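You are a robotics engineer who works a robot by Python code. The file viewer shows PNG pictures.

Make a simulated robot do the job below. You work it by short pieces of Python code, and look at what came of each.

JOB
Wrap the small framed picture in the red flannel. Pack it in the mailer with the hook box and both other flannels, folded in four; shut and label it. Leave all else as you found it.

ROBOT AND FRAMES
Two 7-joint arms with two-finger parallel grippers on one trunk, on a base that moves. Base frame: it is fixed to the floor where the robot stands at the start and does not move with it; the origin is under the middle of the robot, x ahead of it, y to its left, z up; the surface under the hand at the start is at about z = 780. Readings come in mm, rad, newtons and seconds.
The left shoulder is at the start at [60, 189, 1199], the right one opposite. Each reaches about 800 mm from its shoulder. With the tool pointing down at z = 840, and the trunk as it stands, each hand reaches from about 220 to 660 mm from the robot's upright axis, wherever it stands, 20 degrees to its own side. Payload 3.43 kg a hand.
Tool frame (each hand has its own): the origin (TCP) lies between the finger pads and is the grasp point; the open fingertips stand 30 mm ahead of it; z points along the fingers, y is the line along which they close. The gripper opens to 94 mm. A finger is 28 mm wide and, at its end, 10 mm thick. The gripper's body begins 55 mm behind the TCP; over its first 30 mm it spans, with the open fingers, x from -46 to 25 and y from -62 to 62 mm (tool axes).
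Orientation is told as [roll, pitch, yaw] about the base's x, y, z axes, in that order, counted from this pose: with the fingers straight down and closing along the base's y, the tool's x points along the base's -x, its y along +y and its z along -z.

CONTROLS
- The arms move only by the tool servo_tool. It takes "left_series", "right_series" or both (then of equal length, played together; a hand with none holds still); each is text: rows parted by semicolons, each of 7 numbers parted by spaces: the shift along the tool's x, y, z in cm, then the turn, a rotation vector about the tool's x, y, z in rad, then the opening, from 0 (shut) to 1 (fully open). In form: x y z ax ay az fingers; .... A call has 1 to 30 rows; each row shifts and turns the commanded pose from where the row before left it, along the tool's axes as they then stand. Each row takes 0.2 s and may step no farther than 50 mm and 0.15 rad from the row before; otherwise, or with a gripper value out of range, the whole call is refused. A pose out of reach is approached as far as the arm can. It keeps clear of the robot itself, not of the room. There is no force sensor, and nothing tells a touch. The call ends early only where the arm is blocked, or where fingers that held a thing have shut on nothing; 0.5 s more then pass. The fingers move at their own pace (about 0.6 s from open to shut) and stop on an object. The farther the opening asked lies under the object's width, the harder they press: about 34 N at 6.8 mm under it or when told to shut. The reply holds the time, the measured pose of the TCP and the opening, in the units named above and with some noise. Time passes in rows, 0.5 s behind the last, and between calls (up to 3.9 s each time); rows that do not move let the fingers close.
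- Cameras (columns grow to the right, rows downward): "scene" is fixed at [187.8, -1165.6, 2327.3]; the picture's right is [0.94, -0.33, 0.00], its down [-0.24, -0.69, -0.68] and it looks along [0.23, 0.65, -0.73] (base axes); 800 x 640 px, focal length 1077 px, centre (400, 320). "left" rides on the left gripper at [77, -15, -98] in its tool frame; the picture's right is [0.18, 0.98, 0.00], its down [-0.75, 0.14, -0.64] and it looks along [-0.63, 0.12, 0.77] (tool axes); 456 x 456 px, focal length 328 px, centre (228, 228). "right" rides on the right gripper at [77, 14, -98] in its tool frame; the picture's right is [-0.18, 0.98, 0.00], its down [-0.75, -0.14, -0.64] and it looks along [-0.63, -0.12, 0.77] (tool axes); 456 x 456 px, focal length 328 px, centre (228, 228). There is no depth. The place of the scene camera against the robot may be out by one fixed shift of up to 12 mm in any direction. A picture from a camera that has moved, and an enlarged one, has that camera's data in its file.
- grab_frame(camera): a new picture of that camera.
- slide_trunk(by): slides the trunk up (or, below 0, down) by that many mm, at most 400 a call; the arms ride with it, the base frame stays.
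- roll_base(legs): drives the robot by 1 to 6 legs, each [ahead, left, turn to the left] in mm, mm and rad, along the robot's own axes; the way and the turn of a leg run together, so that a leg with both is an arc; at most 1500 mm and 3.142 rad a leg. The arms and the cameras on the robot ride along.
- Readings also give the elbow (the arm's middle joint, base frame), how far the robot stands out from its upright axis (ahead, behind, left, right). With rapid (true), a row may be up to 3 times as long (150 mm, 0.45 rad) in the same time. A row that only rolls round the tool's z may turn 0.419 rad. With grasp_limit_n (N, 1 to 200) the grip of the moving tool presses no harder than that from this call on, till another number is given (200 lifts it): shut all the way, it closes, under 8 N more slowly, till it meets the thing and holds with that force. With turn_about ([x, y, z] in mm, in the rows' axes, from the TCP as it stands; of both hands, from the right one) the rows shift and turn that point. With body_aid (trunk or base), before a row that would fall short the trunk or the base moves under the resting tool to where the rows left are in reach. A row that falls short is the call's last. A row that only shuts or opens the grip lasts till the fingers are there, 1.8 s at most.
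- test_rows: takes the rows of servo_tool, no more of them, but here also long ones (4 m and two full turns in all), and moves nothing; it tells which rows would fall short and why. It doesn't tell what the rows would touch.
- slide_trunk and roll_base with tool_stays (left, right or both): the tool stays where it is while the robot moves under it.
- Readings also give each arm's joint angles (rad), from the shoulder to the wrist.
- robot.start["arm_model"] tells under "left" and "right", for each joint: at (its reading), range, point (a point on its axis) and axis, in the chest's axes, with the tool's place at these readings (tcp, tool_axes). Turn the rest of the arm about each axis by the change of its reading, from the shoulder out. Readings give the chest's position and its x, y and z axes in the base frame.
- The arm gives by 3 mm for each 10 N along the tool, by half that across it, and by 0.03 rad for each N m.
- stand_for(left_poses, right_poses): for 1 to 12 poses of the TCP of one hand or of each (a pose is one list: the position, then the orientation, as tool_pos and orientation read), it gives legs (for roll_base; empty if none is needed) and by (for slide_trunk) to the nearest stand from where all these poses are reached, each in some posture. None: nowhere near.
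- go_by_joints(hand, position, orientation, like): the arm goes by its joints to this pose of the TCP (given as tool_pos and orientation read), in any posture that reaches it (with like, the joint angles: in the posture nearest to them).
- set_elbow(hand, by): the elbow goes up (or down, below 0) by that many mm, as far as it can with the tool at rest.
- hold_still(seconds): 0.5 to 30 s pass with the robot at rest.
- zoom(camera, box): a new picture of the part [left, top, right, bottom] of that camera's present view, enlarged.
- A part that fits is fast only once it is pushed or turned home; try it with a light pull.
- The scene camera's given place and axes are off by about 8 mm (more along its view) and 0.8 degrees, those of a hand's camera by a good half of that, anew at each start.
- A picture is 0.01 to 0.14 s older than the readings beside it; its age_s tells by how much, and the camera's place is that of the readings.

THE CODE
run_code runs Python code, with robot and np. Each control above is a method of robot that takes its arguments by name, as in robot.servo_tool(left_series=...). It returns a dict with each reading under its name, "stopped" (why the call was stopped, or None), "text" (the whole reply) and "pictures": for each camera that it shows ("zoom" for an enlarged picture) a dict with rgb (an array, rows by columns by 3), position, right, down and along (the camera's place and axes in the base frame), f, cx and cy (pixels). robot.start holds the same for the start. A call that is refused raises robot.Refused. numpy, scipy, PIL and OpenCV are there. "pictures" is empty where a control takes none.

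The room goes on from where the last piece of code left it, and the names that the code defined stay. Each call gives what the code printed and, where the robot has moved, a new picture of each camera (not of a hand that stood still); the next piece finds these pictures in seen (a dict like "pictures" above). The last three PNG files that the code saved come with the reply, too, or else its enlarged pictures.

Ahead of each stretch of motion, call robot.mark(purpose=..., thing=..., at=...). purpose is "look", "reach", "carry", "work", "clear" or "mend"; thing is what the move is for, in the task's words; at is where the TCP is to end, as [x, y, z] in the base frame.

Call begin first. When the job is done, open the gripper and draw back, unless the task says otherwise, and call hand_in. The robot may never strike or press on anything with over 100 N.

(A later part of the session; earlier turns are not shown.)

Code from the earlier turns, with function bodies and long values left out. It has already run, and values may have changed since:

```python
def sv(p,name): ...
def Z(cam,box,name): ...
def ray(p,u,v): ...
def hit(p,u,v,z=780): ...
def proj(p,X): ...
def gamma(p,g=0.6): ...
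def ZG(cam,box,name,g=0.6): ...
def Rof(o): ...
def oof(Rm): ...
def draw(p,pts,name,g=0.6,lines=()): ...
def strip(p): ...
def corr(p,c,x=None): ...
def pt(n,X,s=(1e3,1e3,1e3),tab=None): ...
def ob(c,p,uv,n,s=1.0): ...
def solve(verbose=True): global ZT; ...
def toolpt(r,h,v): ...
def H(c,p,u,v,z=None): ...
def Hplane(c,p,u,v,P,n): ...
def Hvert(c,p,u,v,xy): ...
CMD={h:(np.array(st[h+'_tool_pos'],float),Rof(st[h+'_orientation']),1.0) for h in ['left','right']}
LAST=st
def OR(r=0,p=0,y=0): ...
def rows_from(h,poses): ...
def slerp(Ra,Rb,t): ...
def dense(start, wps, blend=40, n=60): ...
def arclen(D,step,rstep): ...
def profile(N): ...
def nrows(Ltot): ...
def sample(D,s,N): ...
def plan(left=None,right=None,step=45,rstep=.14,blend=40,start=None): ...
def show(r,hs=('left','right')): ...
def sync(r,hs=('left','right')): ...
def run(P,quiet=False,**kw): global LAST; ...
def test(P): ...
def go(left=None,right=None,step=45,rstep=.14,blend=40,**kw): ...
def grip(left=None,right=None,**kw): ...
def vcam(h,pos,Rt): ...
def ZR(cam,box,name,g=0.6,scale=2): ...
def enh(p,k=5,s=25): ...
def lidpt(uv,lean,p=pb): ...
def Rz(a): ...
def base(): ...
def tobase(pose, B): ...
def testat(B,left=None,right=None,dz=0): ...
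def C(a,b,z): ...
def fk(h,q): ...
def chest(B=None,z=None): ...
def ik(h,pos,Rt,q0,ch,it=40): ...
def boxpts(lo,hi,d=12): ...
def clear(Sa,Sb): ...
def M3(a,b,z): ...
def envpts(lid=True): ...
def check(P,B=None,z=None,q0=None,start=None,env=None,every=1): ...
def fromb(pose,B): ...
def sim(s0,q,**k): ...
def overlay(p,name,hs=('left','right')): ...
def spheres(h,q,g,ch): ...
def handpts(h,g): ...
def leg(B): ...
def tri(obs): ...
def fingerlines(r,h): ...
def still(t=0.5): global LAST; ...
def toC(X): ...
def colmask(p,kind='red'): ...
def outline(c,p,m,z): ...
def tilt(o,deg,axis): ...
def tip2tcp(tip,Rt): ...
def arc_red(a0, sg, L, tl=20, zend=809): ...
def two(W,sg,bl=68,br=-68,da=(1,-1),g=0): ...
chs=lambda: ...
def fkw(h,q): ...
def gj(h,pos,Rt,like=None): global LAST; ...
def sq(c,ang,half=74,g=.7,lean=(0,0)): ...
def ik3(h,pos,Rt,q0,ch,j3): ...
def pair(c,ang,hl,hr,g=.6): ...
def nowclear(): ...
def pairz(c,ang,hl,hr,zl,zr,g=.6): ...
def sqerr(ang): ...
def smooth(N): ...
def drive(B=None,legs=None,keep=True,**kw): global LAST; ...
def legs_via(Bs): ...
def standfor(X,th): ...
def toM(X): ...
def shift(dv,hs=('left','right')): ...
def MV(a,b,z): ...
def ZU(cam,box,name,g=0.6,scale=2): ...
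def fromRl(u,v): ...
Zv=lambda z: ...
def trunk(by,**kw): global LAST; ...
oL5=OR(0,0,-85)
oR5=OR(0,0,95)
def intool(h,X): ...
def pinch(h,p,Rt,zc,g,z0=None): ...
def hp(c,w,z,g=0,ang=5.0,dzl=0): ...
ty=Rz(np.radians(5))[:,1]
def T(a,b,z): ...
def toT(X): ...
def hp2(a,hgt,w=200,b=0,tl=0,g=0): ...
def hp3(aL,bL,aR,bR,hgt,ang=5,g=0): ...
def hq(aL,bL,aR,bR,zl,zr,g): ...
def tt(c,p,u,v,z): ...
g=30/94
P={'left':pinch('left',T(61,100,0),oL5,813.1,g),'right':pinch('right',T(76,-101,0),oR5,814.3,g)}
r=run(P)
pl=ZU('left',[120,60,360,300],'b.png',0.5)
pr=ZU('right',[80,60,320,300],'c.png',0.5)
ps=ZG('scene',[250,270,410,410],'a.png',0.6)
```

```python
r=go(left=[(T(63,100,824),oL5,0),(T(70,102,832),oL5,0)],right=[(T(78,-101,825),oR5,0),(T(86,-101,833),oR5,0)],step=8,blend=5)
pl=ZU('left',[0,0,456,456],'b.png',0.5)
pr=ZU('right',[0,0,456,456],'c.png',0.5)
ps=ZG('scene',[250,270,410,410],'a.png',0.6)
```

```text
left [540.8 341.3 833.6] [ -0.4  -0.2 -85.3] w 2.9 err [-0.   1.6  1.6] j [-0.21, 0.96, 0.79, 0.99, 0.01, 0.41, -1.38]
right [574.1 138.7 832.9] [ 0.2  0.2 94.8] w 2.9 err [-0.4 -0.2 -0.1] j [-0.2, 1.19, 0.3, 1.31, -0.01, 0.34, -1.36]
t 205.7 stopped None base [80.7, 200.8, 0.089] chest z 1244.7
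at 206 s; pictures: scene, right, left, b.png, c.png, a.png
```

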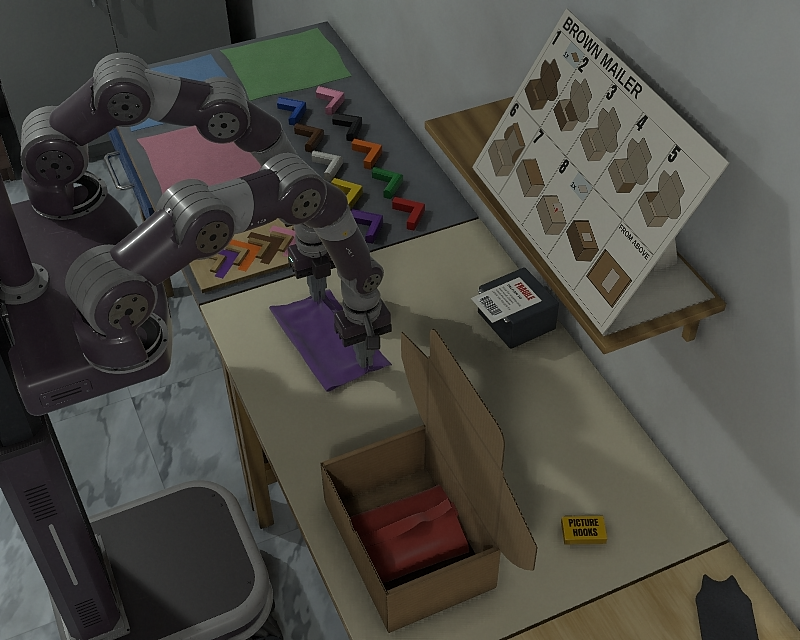

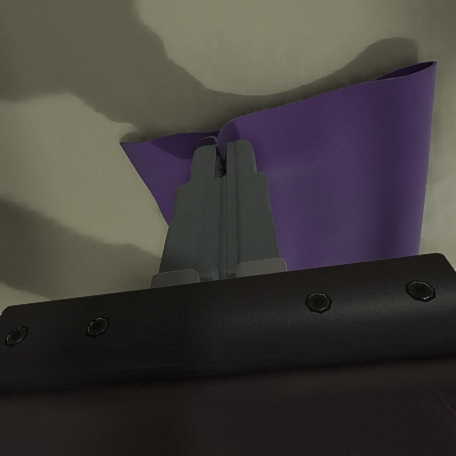

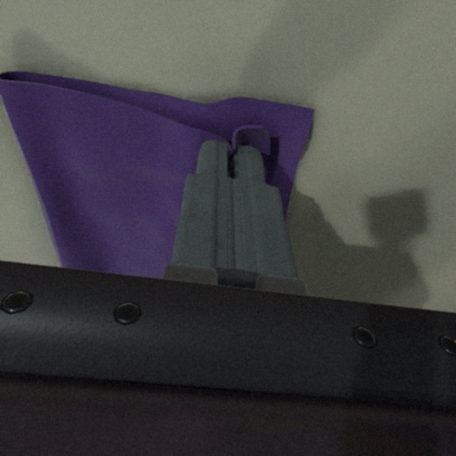

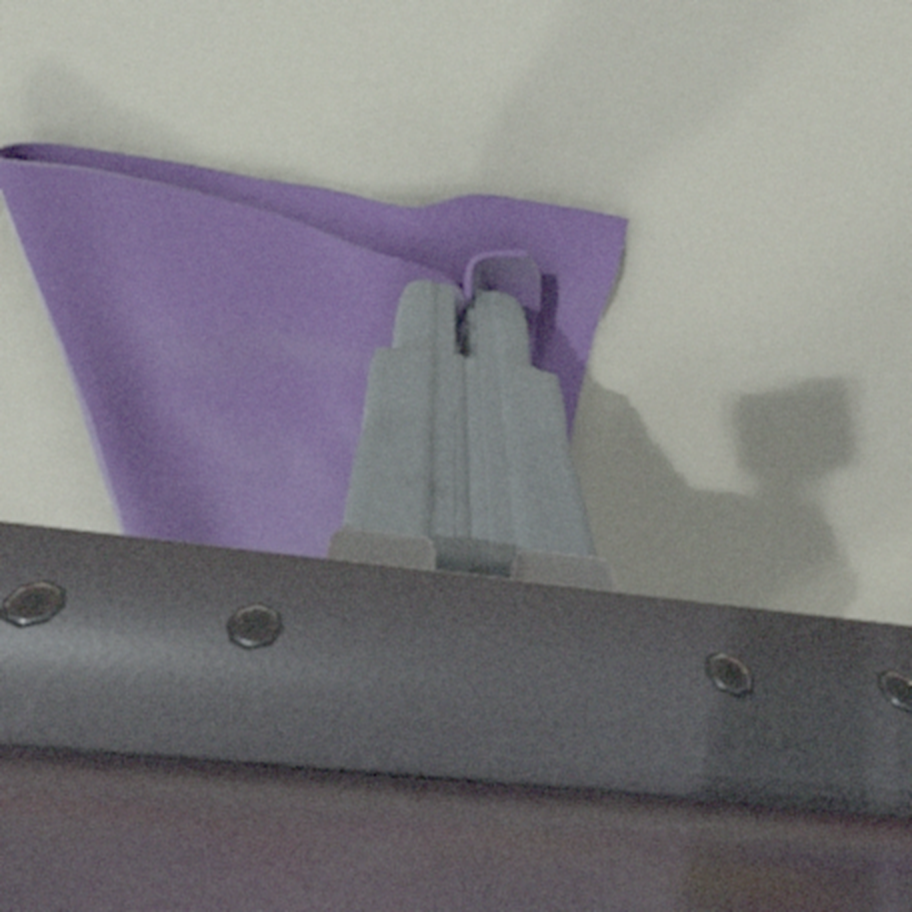

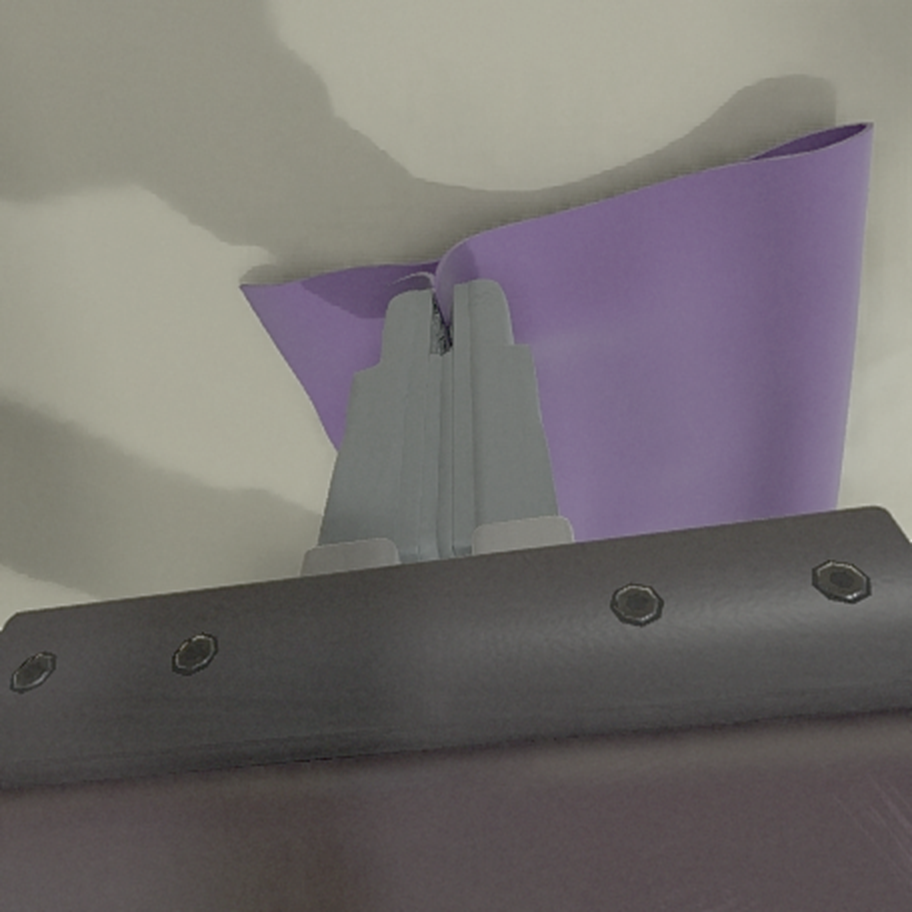

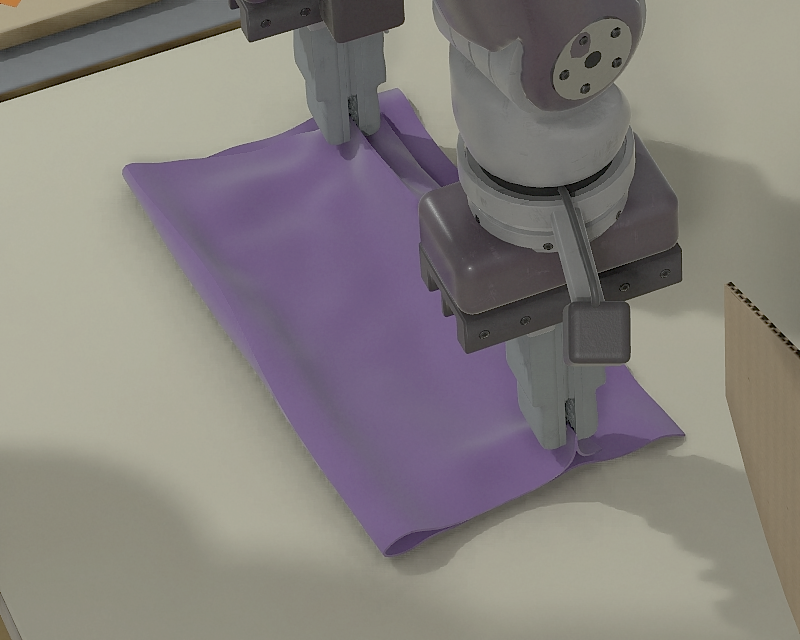

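```python
print('R cam: low',tt('right',pr,240,286,784),'fold',tt('right',pr,872,125,790))
print('L cam: low',tt('left',pl,628,219,784),'fold',tt('left',pl,0,152,790))
for n,(u,v,z) in dict(FL=(399,88,784),FR=(685,435,784),NR=(386,550,788),NL=(122,170,790)).items(): print(n,tt('scene',ps,u,v,z))
print('tri FR',toT(tri([('scene',ps,(685,435)),('right',pr,(240,286))])))
print('tri FL',toT(tri([('scene',ps,(399,88)),('left',pl,(628,219))])))
print('tri NR',toT(tri([('scene',ps,(386,550)),('right',pr,(872,125))])))
print('tri NL',toT(tri([('scene',ps,(122,170)),('left',pl,(0,152))])))
```

```text
R cam: low [ 135.6 -115.8] fold [  -3.4 -126.8]
L cam: low [105.3 132.1] fold [-27.3 124.2]
FL [100.8 128. ]
FR [ 132.2 -114.8]
NR [  -6.2 -123.8]
NL [-31.1 125.9]
Traceback (most recent call last):
  File "code114", line 4, in <module>
    print('tri FR',toT(tri([('scene',ps,(685,435)),('right',pr,(240,286))])))
                   ~~~^^^^^^^^^^^^^^^^^^^^^^^^^^^^^^^^^^^^^^^^^^^^^^^^^^^^^^
  File "code99", line 4, in toT
    def toT(X): d=np.array(X)-T0; return np.array([d@tx,d@ty,X[2]])
                  ~~~~~~~~^^^
ValueError: setting an array element with a sequence. The requested array has an inhomogeneous shape after 1 dimensions. The detected shape was (2,) + inhomogeneous part.
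at 206 s; pictures: none, as the robot has not moved
```

```python
o5=OR(0,0,5)
robot.mark(purpose='clear',thing='purple flannel',at=T(40,215,930).tolist())
P0={'left':[(T(72,103,832),oL5,0),(T(72,103,832),oL5,.4),(T(72,103,842),oL5,.4)],'right':[(T(87,-101,833),oR5,0),(T(87,-101,833),oR5,.4),(T(87,-101,843),oR5,.4)]}
st={h:P0[h][-1] for h in P0}
P1=plan(left=[(T(70,112,875),oL5,.4),(T(30,225,930),oL5,.4)],right=[(T(85,-95,872),oR5,.43),(T(50,3,885),o5,.43)],start=st,rstep=.14)
P={h:P0[h]+P1[h] for h in P0}
check(P); test(P)
```

```text
16 rows {'arms': (91, 5, 'wrist', 'wrist'), 'envleft': (310, 2, 'wrist', 'lid'), 'lowleft': (887, 1, 'body'), 'envright': (51, 2, 'cam', 'lid'), 'lowright': (888, 0, 'body')}
16 rows: every row is in reach
at 206 s; pictures: scene
```

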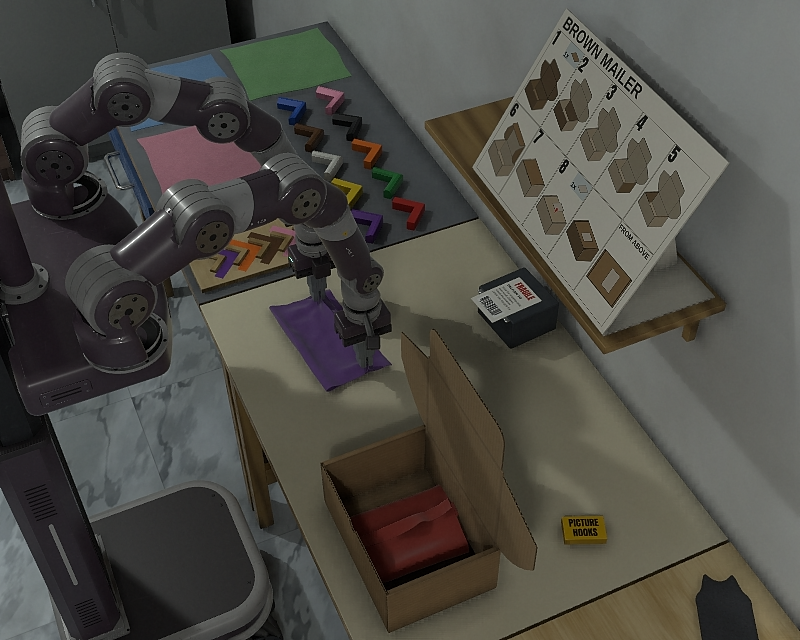

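```python
r=run(P)
ps=ZG('scene',[250,270,410,410],'a.png',0.6)
pl=ZU('left',[0,0,456,456],'b.png',0.5)
pr=ZU('right',[0,0,456,456],'c.png',0.5)
```

```text
left [490.7 460.3 931.2] [ -0.4  -0.1 -85.3] w 37.8 err [0.4 1.5 1.2] j [0.09, 0.51, 0.9, 1.35, 0.0, 0.39, -1.67]
right [529.9 239.3 886.3] [-0.3  0.2  5.2] w 40.9 err [ 0.4 -0.   1.3] j [-0.45, 1.02, 0.32, 1.41, -0.01, 0.39, 0.46]
t 210.1 stopped None base [80.7, 200.8, 0.089] chest z 1244.6
at 210 s; pictures: scene, right, left, a.png, b.png, c.png
```

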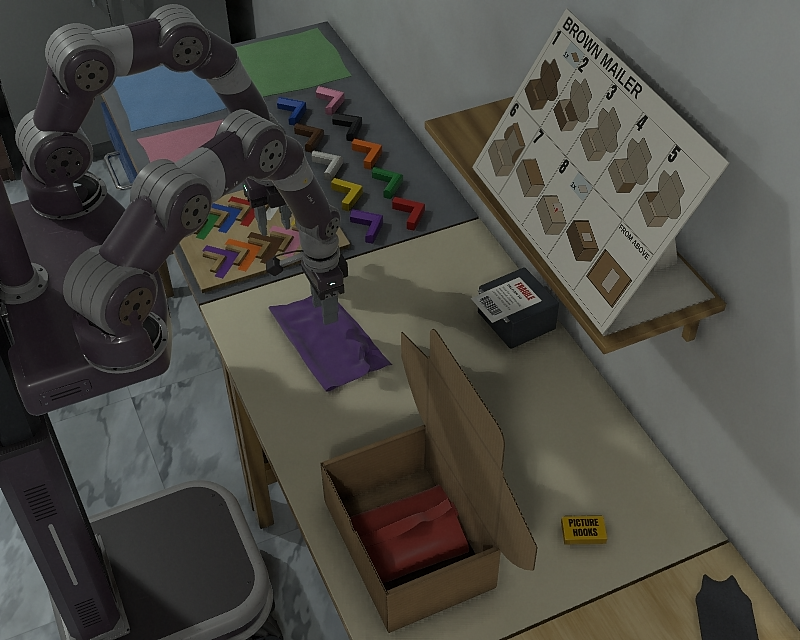

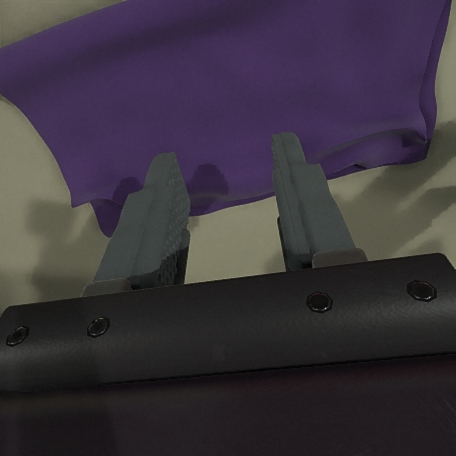

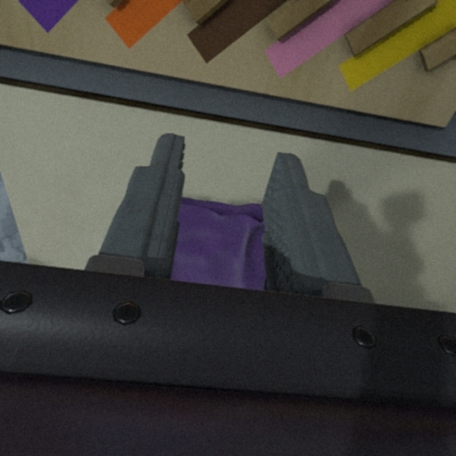

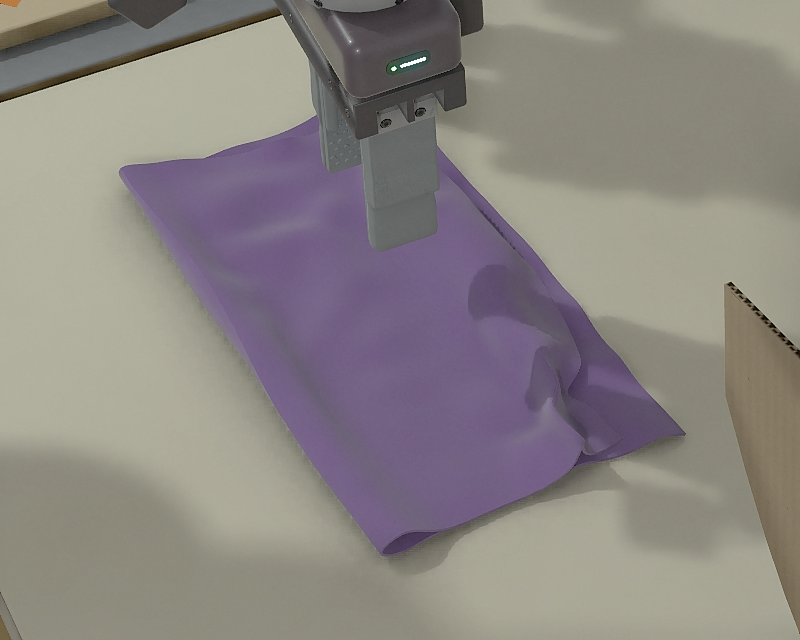

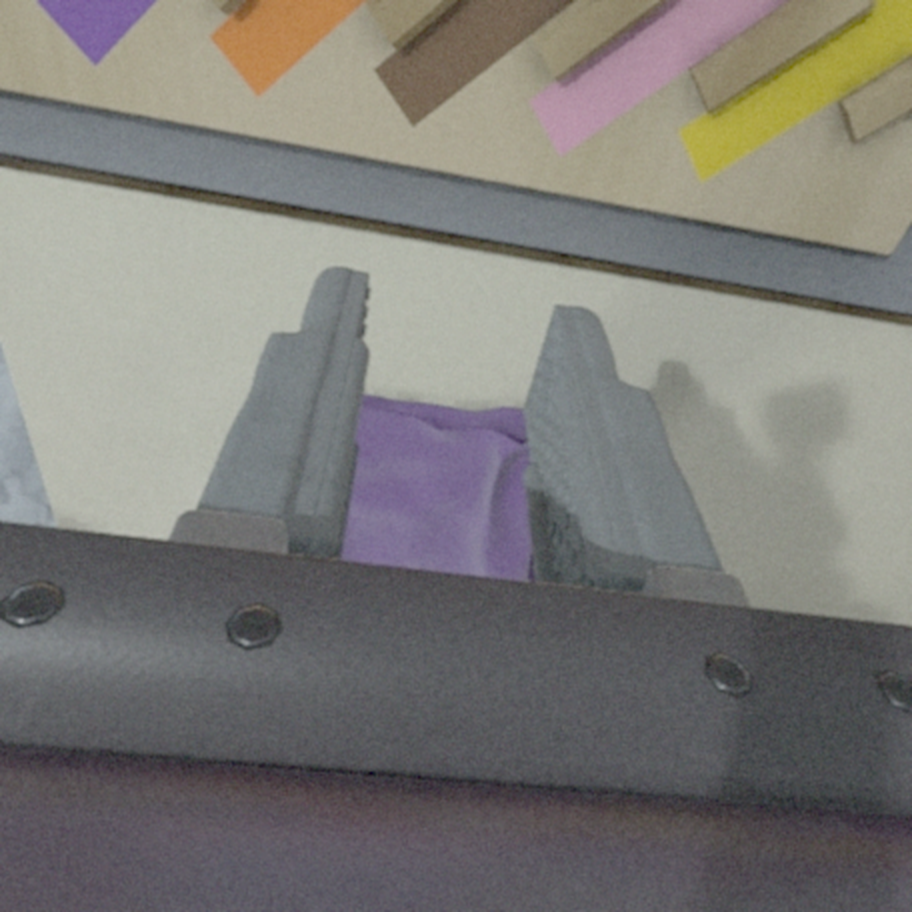

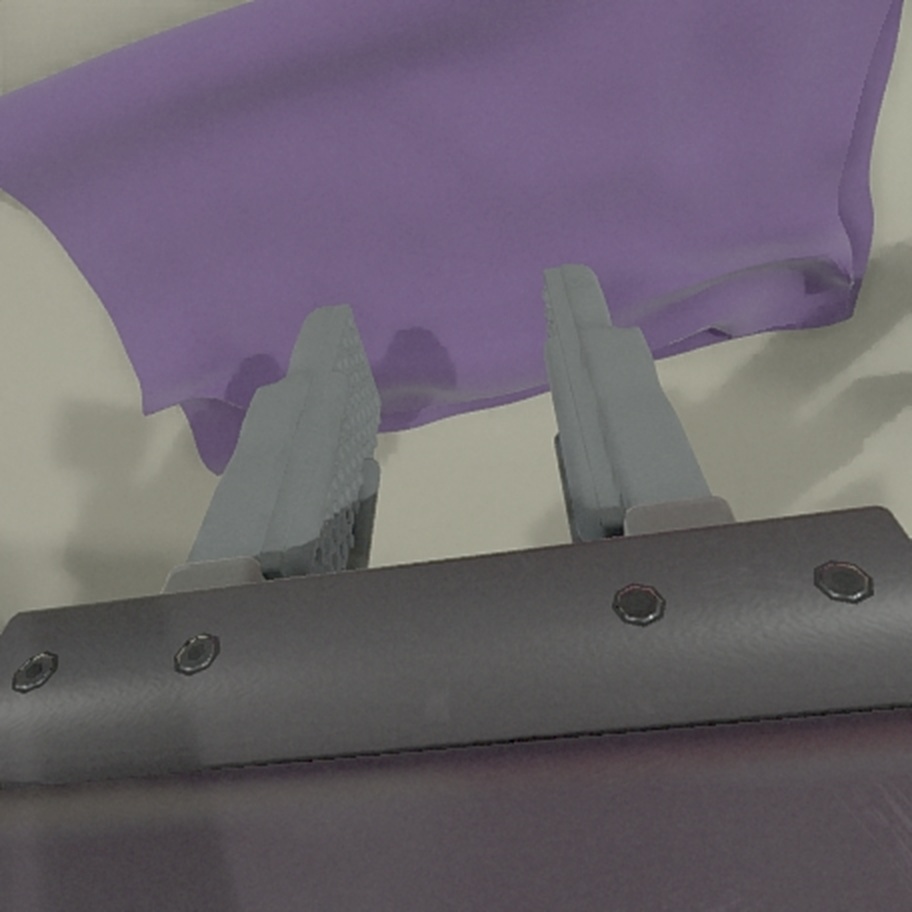

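```python
o7=OR(0,0,7)
robot.mark(purpose='work',thing='purple flannel (second fold by its middle line)',at=T(50,3,812).tolist())
r=run({'right':pinch('right',T(50,3,0),o7,811.5,.43)})
ps=ZG('scene',[250,270,410,410],'a.png',0.6)
pr=ZU('right',[0,0,456,456],'c.png',0.5)
```

```text
right [529.8 239.2 815.4] [-0.1  0.1  6.9] w 4.3 err [ 0.3 -0.1  3.9] j [-0.45, 1.24, 0.32, 1.24, -0.0, 0.34, 0.42]
t 216.3 stopped None base [80.7, 200.8, 0.089] chest z 1244.9
at 216 s; pictures: scene, right, a.png, c.png
```

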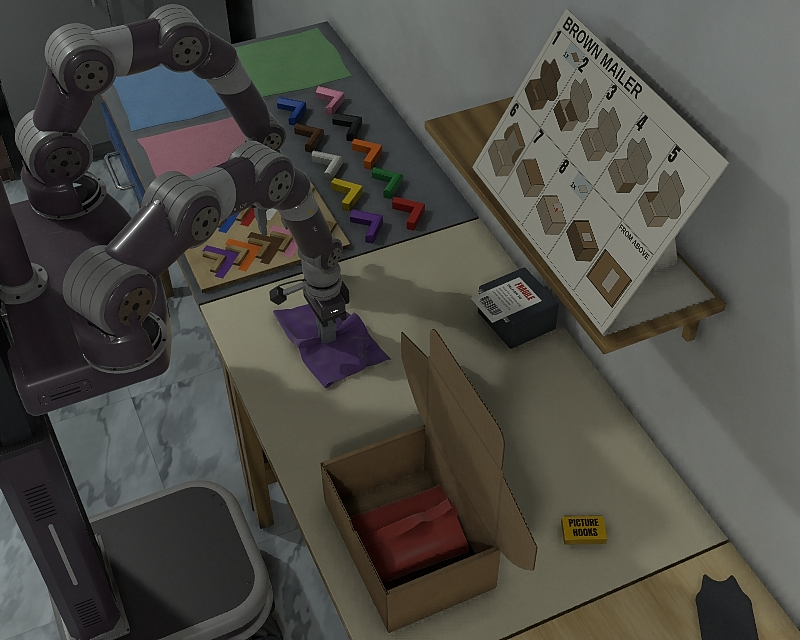

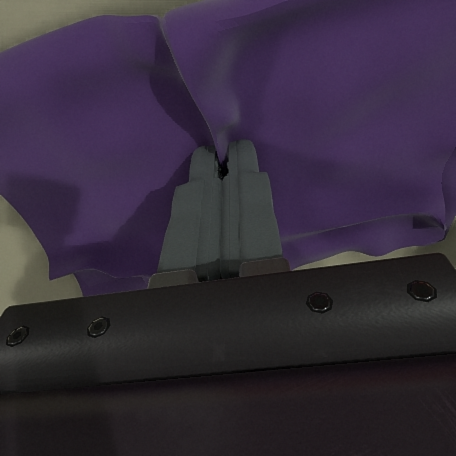

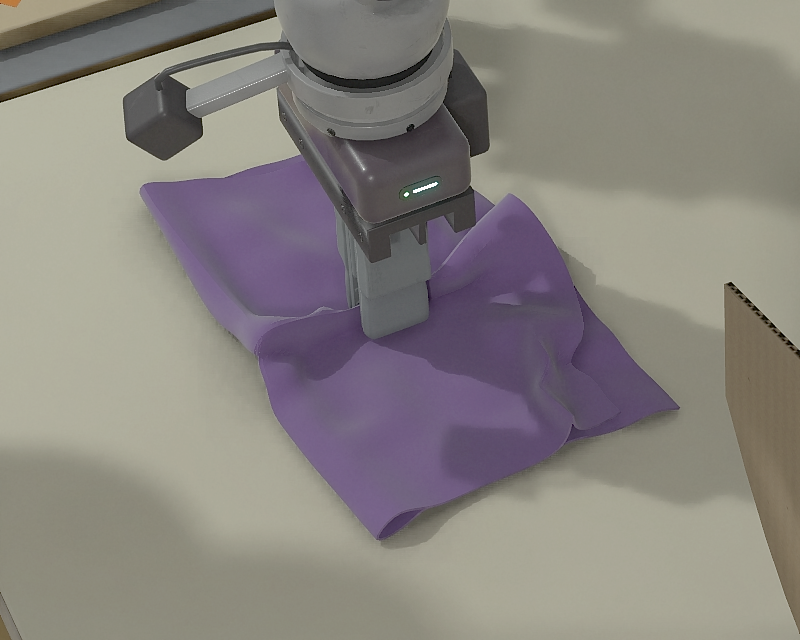

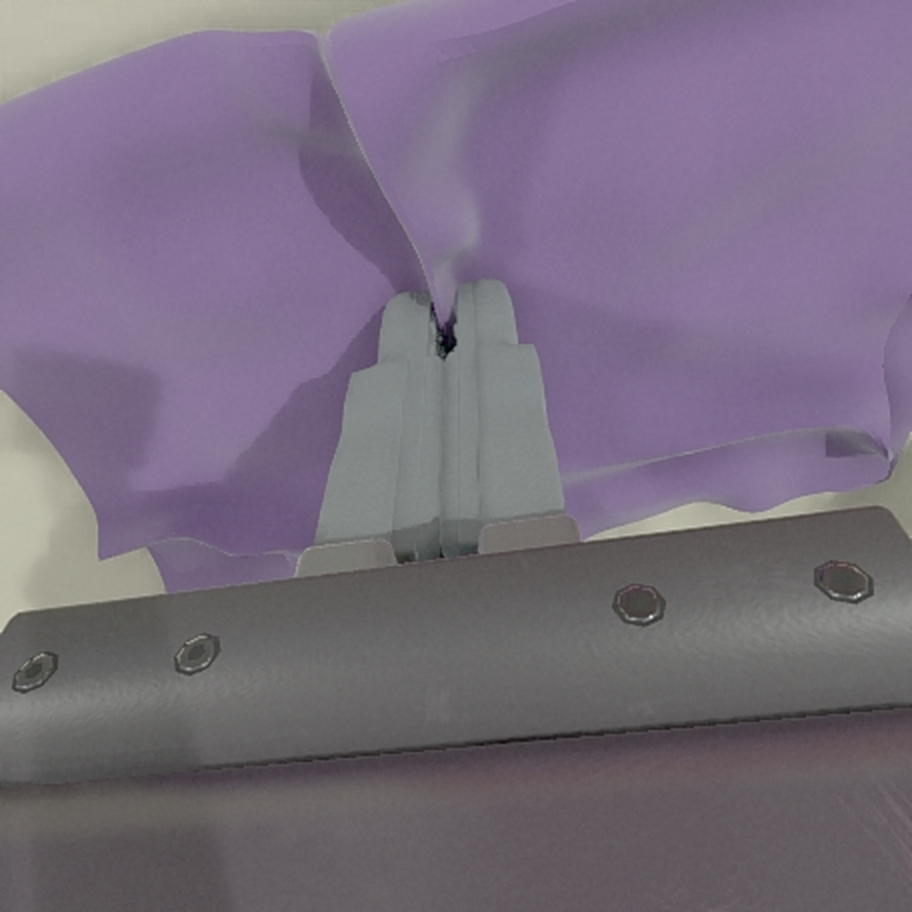

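```python
robot.mark(purpose='carry',thing='purple flannel',at=T(25,-10,1040).tolist())
P=plan(right=[(T(50,3,900),o7,0),(T(50,3,960),o7,0),(T(25,-10,1040),o5,0)],step=30)
check(P); r=run(P)
ps=ZG('scene',[220,190,420,390],'a.png',0.6)
pl=ZU('left',[0,0,456,456],'b.png',0.5)
pr=ZU('right',[0,0,456,456],'c.png',0.5)
```

```text
10 rows {'arms': (125, 4, 'wrist', 'wrist'), 'envright': (208, 9, 'body', 'lid'), 'lowright': (881, 0, 'body')}
right [ 505.5  224.  1040.3] [-0.1  0.   4.9] w 4.0 err [-0.3 -0.2  0.3] j [-0.45, 0.56, 0.31, 1.7, -0.0, 0.57, 0.45]
t 218.7 stopped None base [80.7, 200.8, 0.089] chest z 1244.8
at 219 s; pictures: scene, right, a.png, b.png, c.png
```

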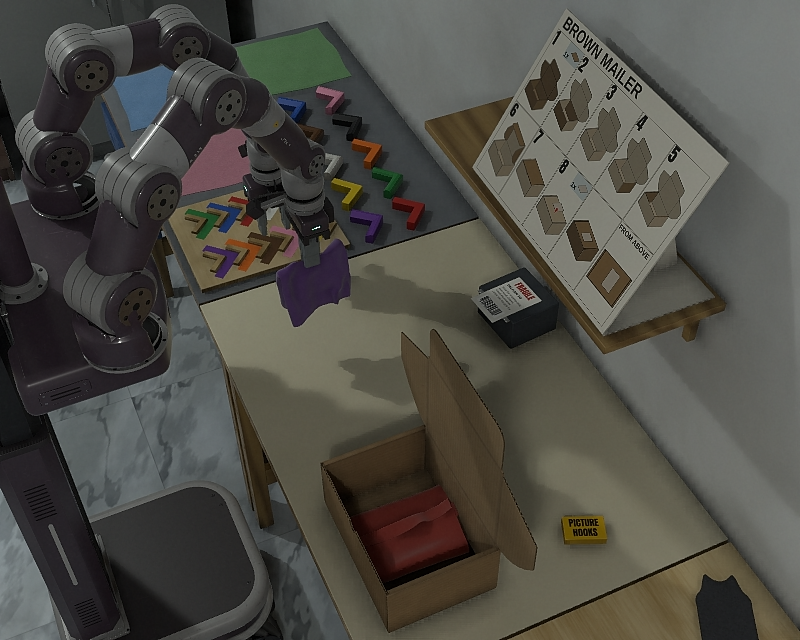

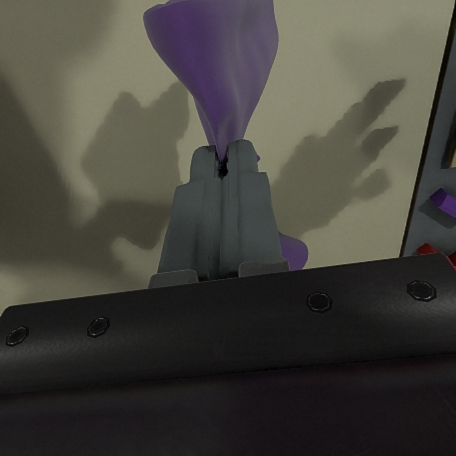

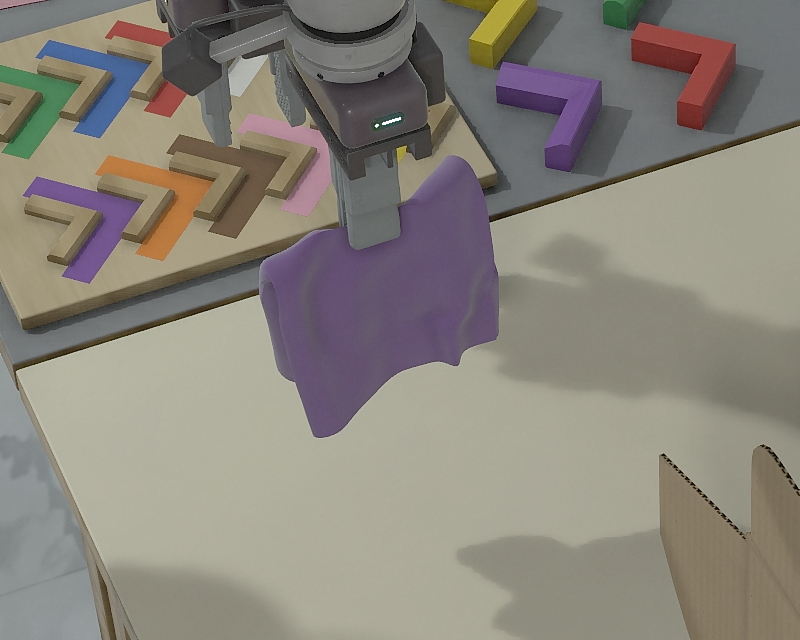

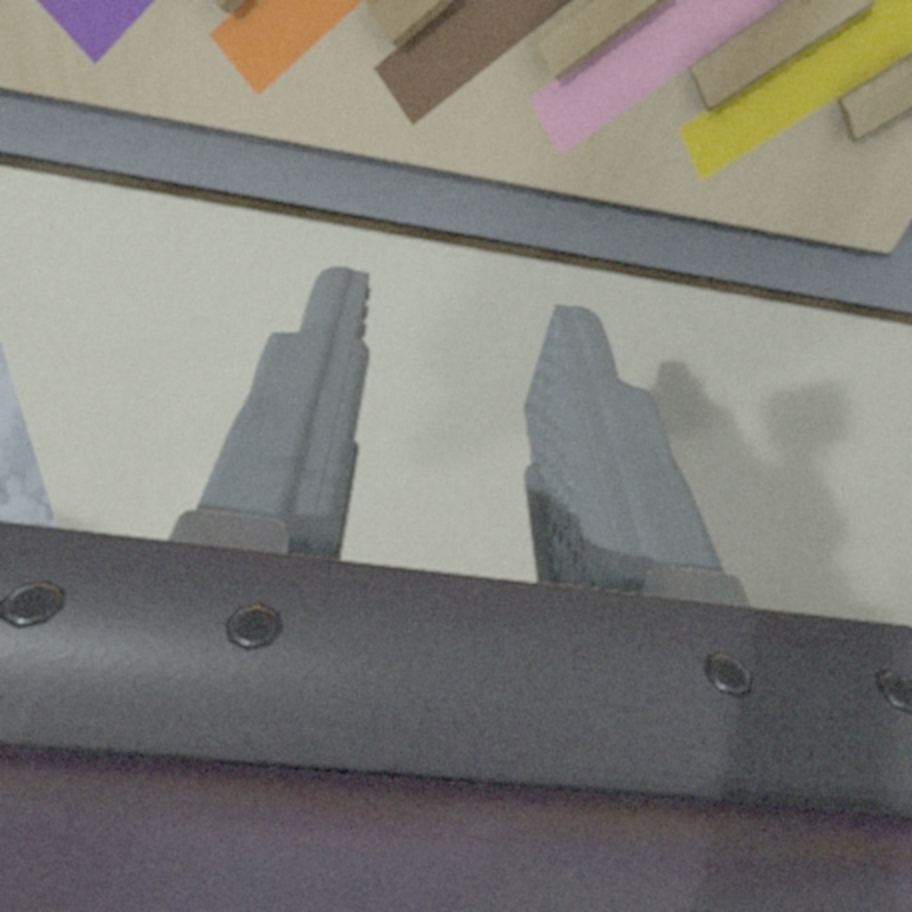

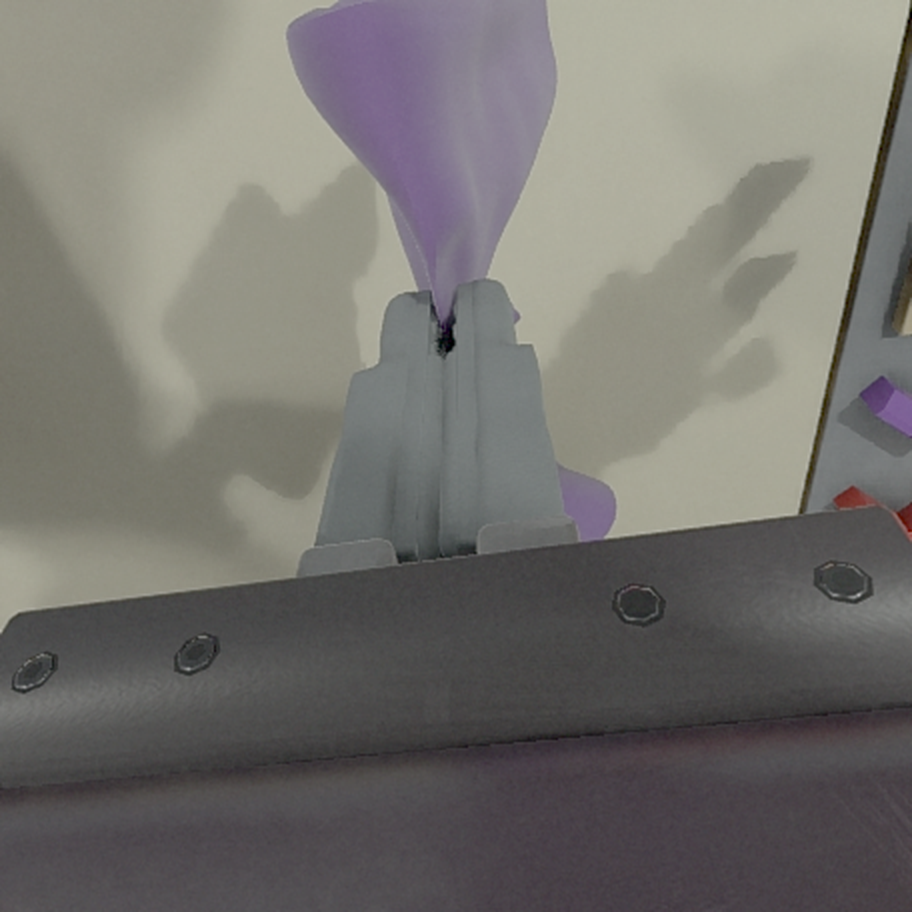

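```python
p0=np.array(LAST['right_tool_pos'])
for n,(u,v) in dict(nearlow=(322,436),mid=(400,372),far=(458,365),far2=(498,338),fartop=(455,156),neartop=(262,265),tip=(375,246)).items():
    for off in (-15,):
        X=Hplane('scene',ps,u,v,p0+off*ty,ty); print(n,toT(X)-toT(p0))
pm=ZG('scene',[310,420,520,630],'a.png',0.5)
```

```text
nearlow [ -49.2  -15.  -164.1]
mid [   1.8  -15.  -132.6]
far [  37.7  -15.  -142.1]
far2 [  63.6  -15.  -130.6]
fartop [ 44.1 -15.   19.8]
neartop [-72.6 -15.  -16.6]
tip [ -6.6 -15.  -28.4]
at 219 s; pictures: a.png
```

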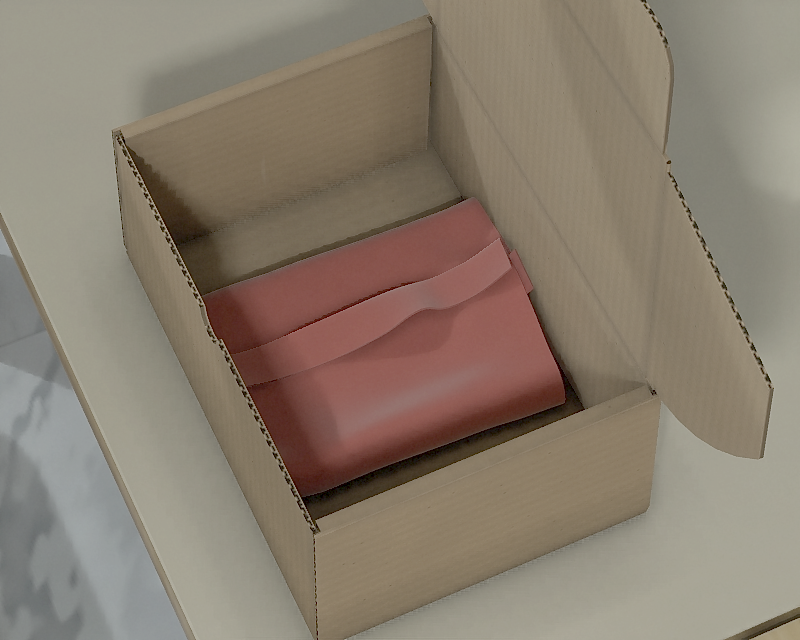

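```python
W=[(M3(-112,330,1085),o5,0),(M3(-112,140,1088),o5,0),(M3(-92,-40,1078),o5,0),(M3(-87,-74,1020),o5,0),(M3(-87,-74,962),o5,0)]
Pa=plan(right=W,step=40,blend=35)
Pb=plan(right=[(M3(-87,-45,941),o5,0),(M3(-87,5,903),o5,0),(M3(-87,42,870),o5,0),(M3(-87,60,856),o5,0)],step=18,blend=15,start={'right':Pa['right'][-1]})
P={'right':Pa['right']+Pb['right']}
check(P); test(P); print(toM(CMD['right'][0]))
```

```text
29 rows {'arms': (162, 0, 'wrist', 'body'), 'envright': (21, 28, 'body', 'wall'), 'lowright': (911, 28, 'body')}
29 rows: every row is in reach
[ -62.   476.4 1040. ]
at 219 s; pictures: scene
```

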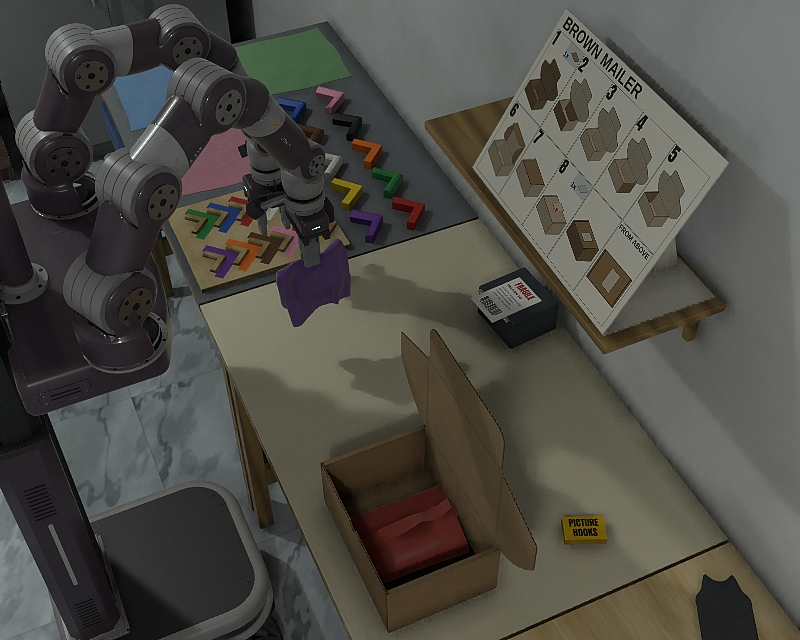

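```python
robot.mark(purpose='carry',thing='purple flannel into the mailer',at=M3(-87,60,856).tolist())
print([toM(q[0]).round().tolist() for q in Pb['right']])
r=run({'right':P['right'][:-3]})
pm=ZG('scene',[310,420,520,630],'a.png',0.5)
pr=ZU('right',[0,0,456,456],'c.png',0.5)
```

```text
[[-87.0, -66.0, 956.0], [-87.0, -52.0, 946.0], [-87.0, -38.0, 935.0], [-87.0, -24.0, 925.0], [-87.0, -10.0, 914.0], [-87.0, 4.0, 903.0], [-87.0, 18.0, 892.0], [-87.0, 31.0, 880.0], [-87.0, 44.0, 869.0], [-87.0, 54.0, 860.0], [-87.0, 60.0, 856.0]]
right [ 519.1 -221.7  881.3] [0.  0.3 4.9] w 4.0 err [-0.7  0.2  1.2] j [0.67, 1.0, 0.4, 1.35, -0.0, 0.4, -0.66]
t 225.7 stopped None base [80.7, 200.8, 0.089] chest z 1244.6
at 226 s; pictures: scene, right, a.png, c.png
```

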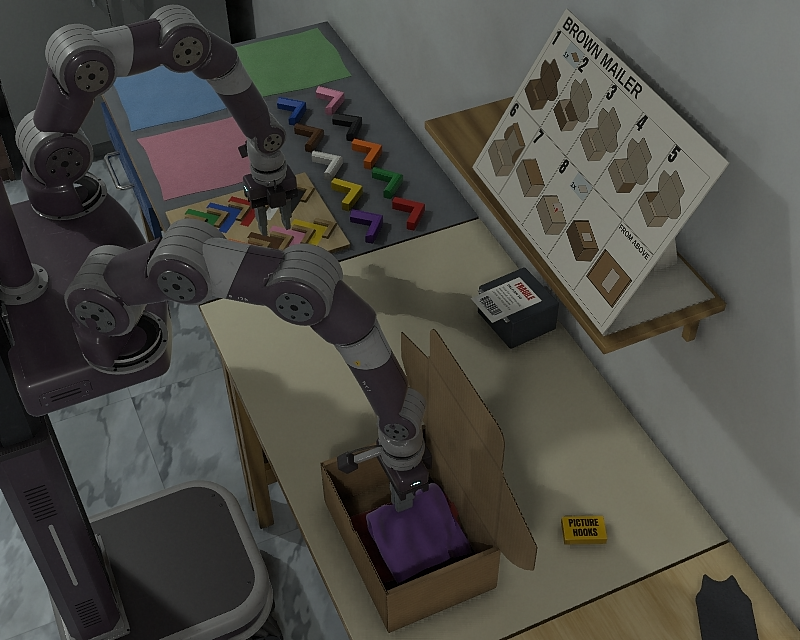

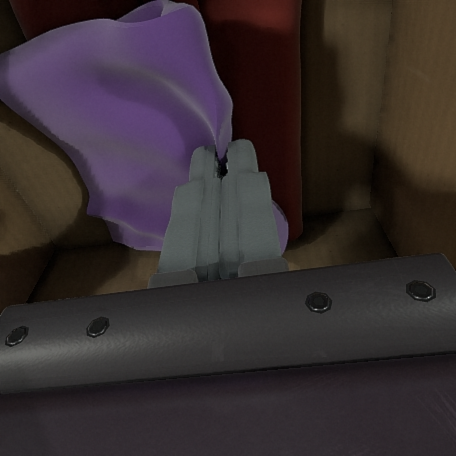

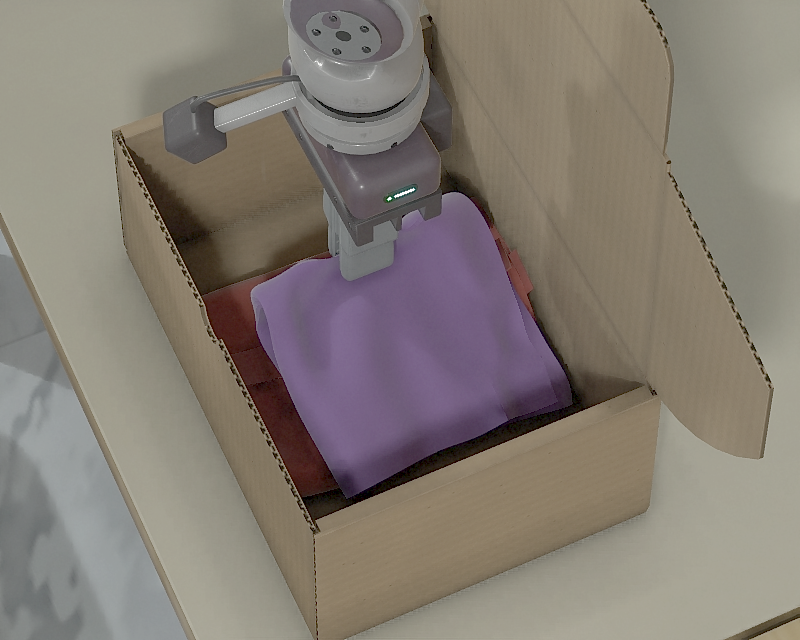

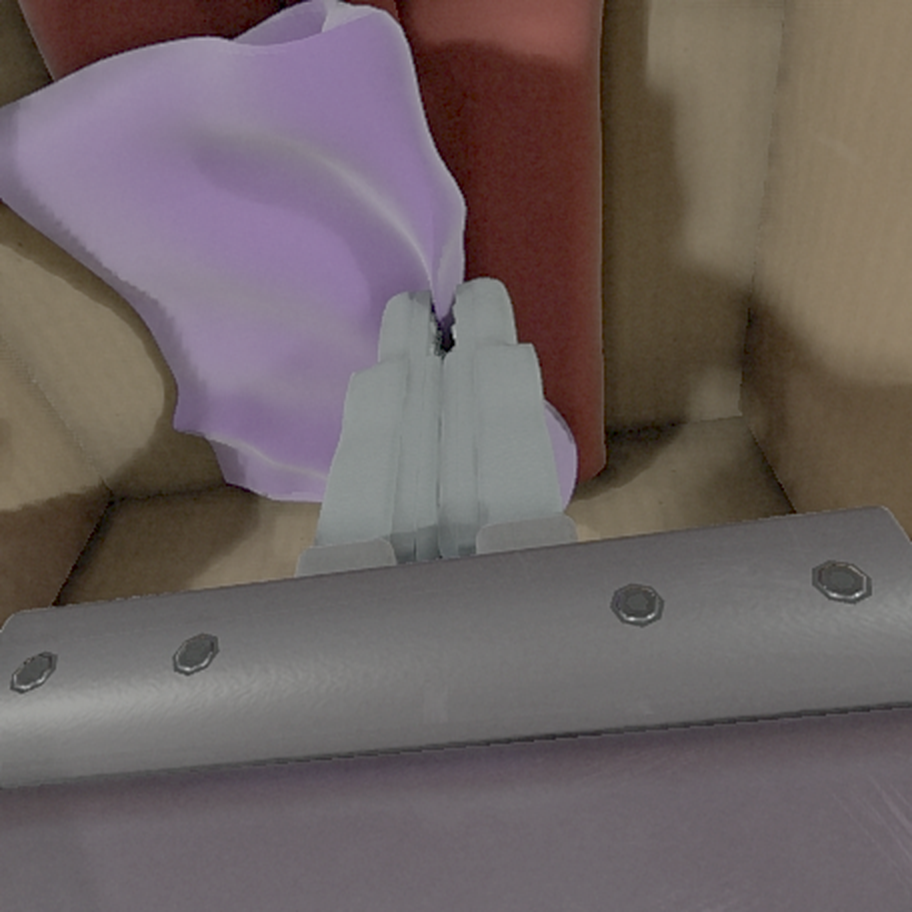

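```python
P=plan(right=[(M3(-92,50,868),o5,0),(M3(-95,66,858),o5,0)],step=14,blend=10)
pe=P['right'][-1][0]
P['right']+=[(pe,o5,.36),(pe+Zv(12),o5,.36)]
check(P); r=run(P,quiet=True)
robot.mark(purpose='clear',thing='purple flannel',at=M3(-115,50,1000).tolist())
r=go(right=[(M3(-96,64,915),o5,.36),(M3(-115,50,1000),o5,.36)],step=40)
pm=ZG('scene',[310,420,520,630],'a.png',0.5)
pr=ZU('right',[0,0,456,456],'c.png',0.5)
```

```text
7 rows {'arms': (278, 6, 'upper1', 'upper1'), 'envright': (18, 4, 'body', 'wall'), 'lowright': (913, 4, 'body')}
right [ 490.3 -204.8 1001.1] [0.  0.3 4.9] w 34.0 err [0.  0.4 1.1] j [0.68, 0.6, 0.41, 1.65, -0.01, 0.48, -0.67]
t 229.3 stopped None base [80.7, 200.8, 0.089] chest z 1244.6
at 229 s; pictures: scene, right, a.png, c.png
```

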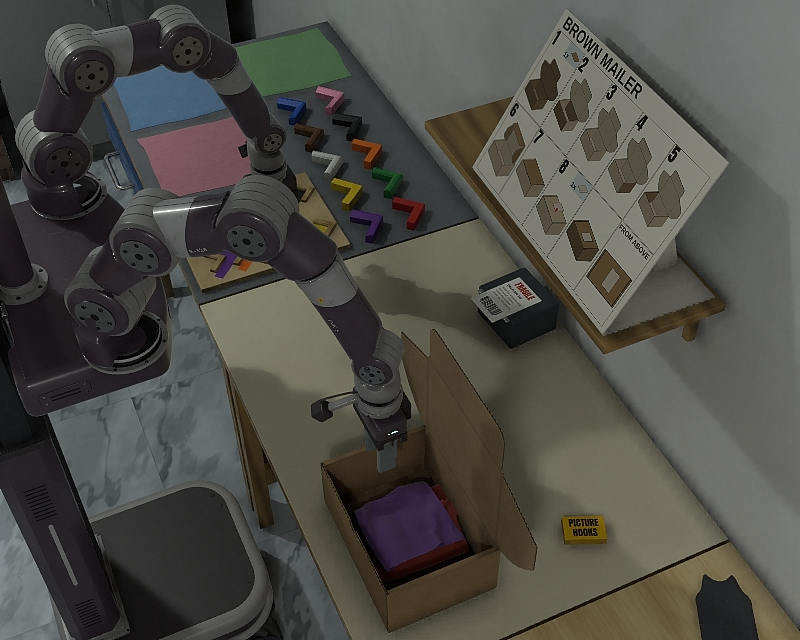

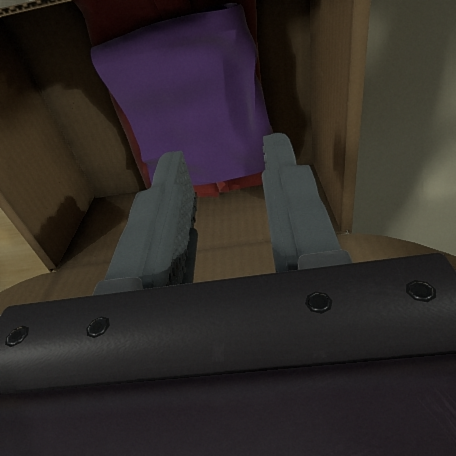

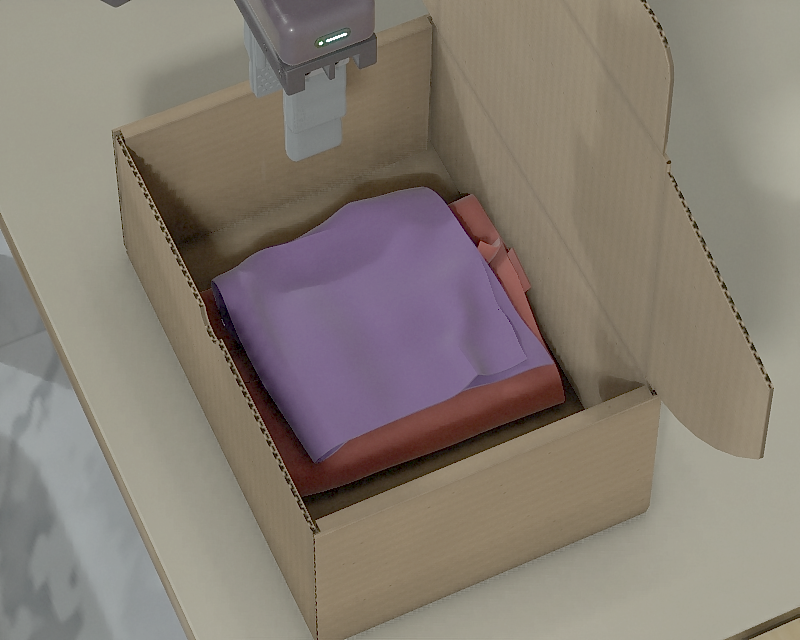

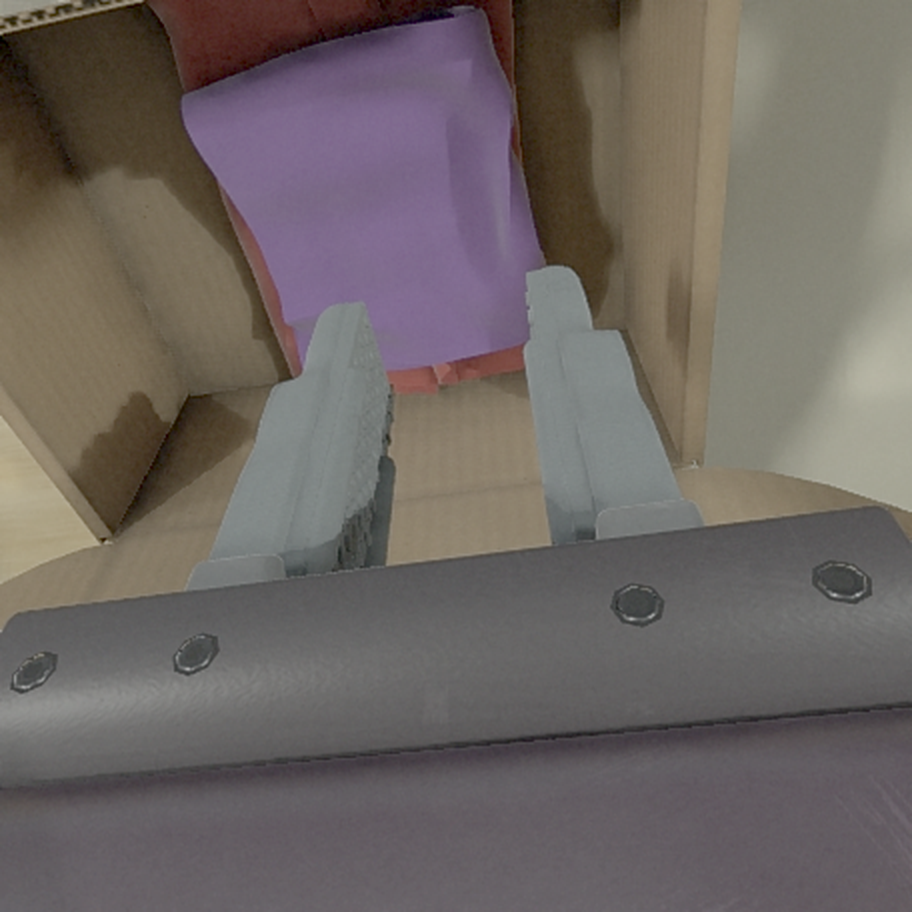

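```python
pt=ZG('scene',[0,160,330,640],'a.png',0.5)
print(pt['rgb'].shape)
print({k:v for k,v in LAST.items() if k not in('pictures','text')})
```

```text
(640, 800, 3)
{'stopped': None, 'time': 229.3, 'left_tool_pos': [491.2, 459.0, 931.6], 'left_orientation': [-0.007, -0.002, -1.489], 'left_gripper_width': 37.8, 'left_joint angles': [0.093, 0.508, 0.899, 1.353, 0.003, 0.389, -1.672], 'left_elbow': [360.0, 436.1, 1376.1], 'right_tool_pos': [490.3, -204.8, 1001.1], 'right_orientation': [0.0, 0.005, 0.085], 'right_gripper_width': 34.0, 'right_joint angles': [0.675, 0.6, 0.41, 1.651, -0.007, 0.483, -0.668], 'right_elbow': [359.1, -118.1, 1431.2], "right joints allow a turn about the tool's z of": [3.665, -2.269], 'trunk travel left (down, up)': [-817.0, 173.0], 'robot x, y, heading': [80.7, 200.8, 0.089], 'stands out': [480.0, 250.0, 320.0, 490.0], 'chest position': [83.3, 199.2, 1244.6], 'chest axes': [[0.9961, 0.0877, -0.0018], [-0.0877, 0.9961, 0.0007], [0.0018, -0.0005, 1.0]]}
at 229 s; pictures: a.png
```

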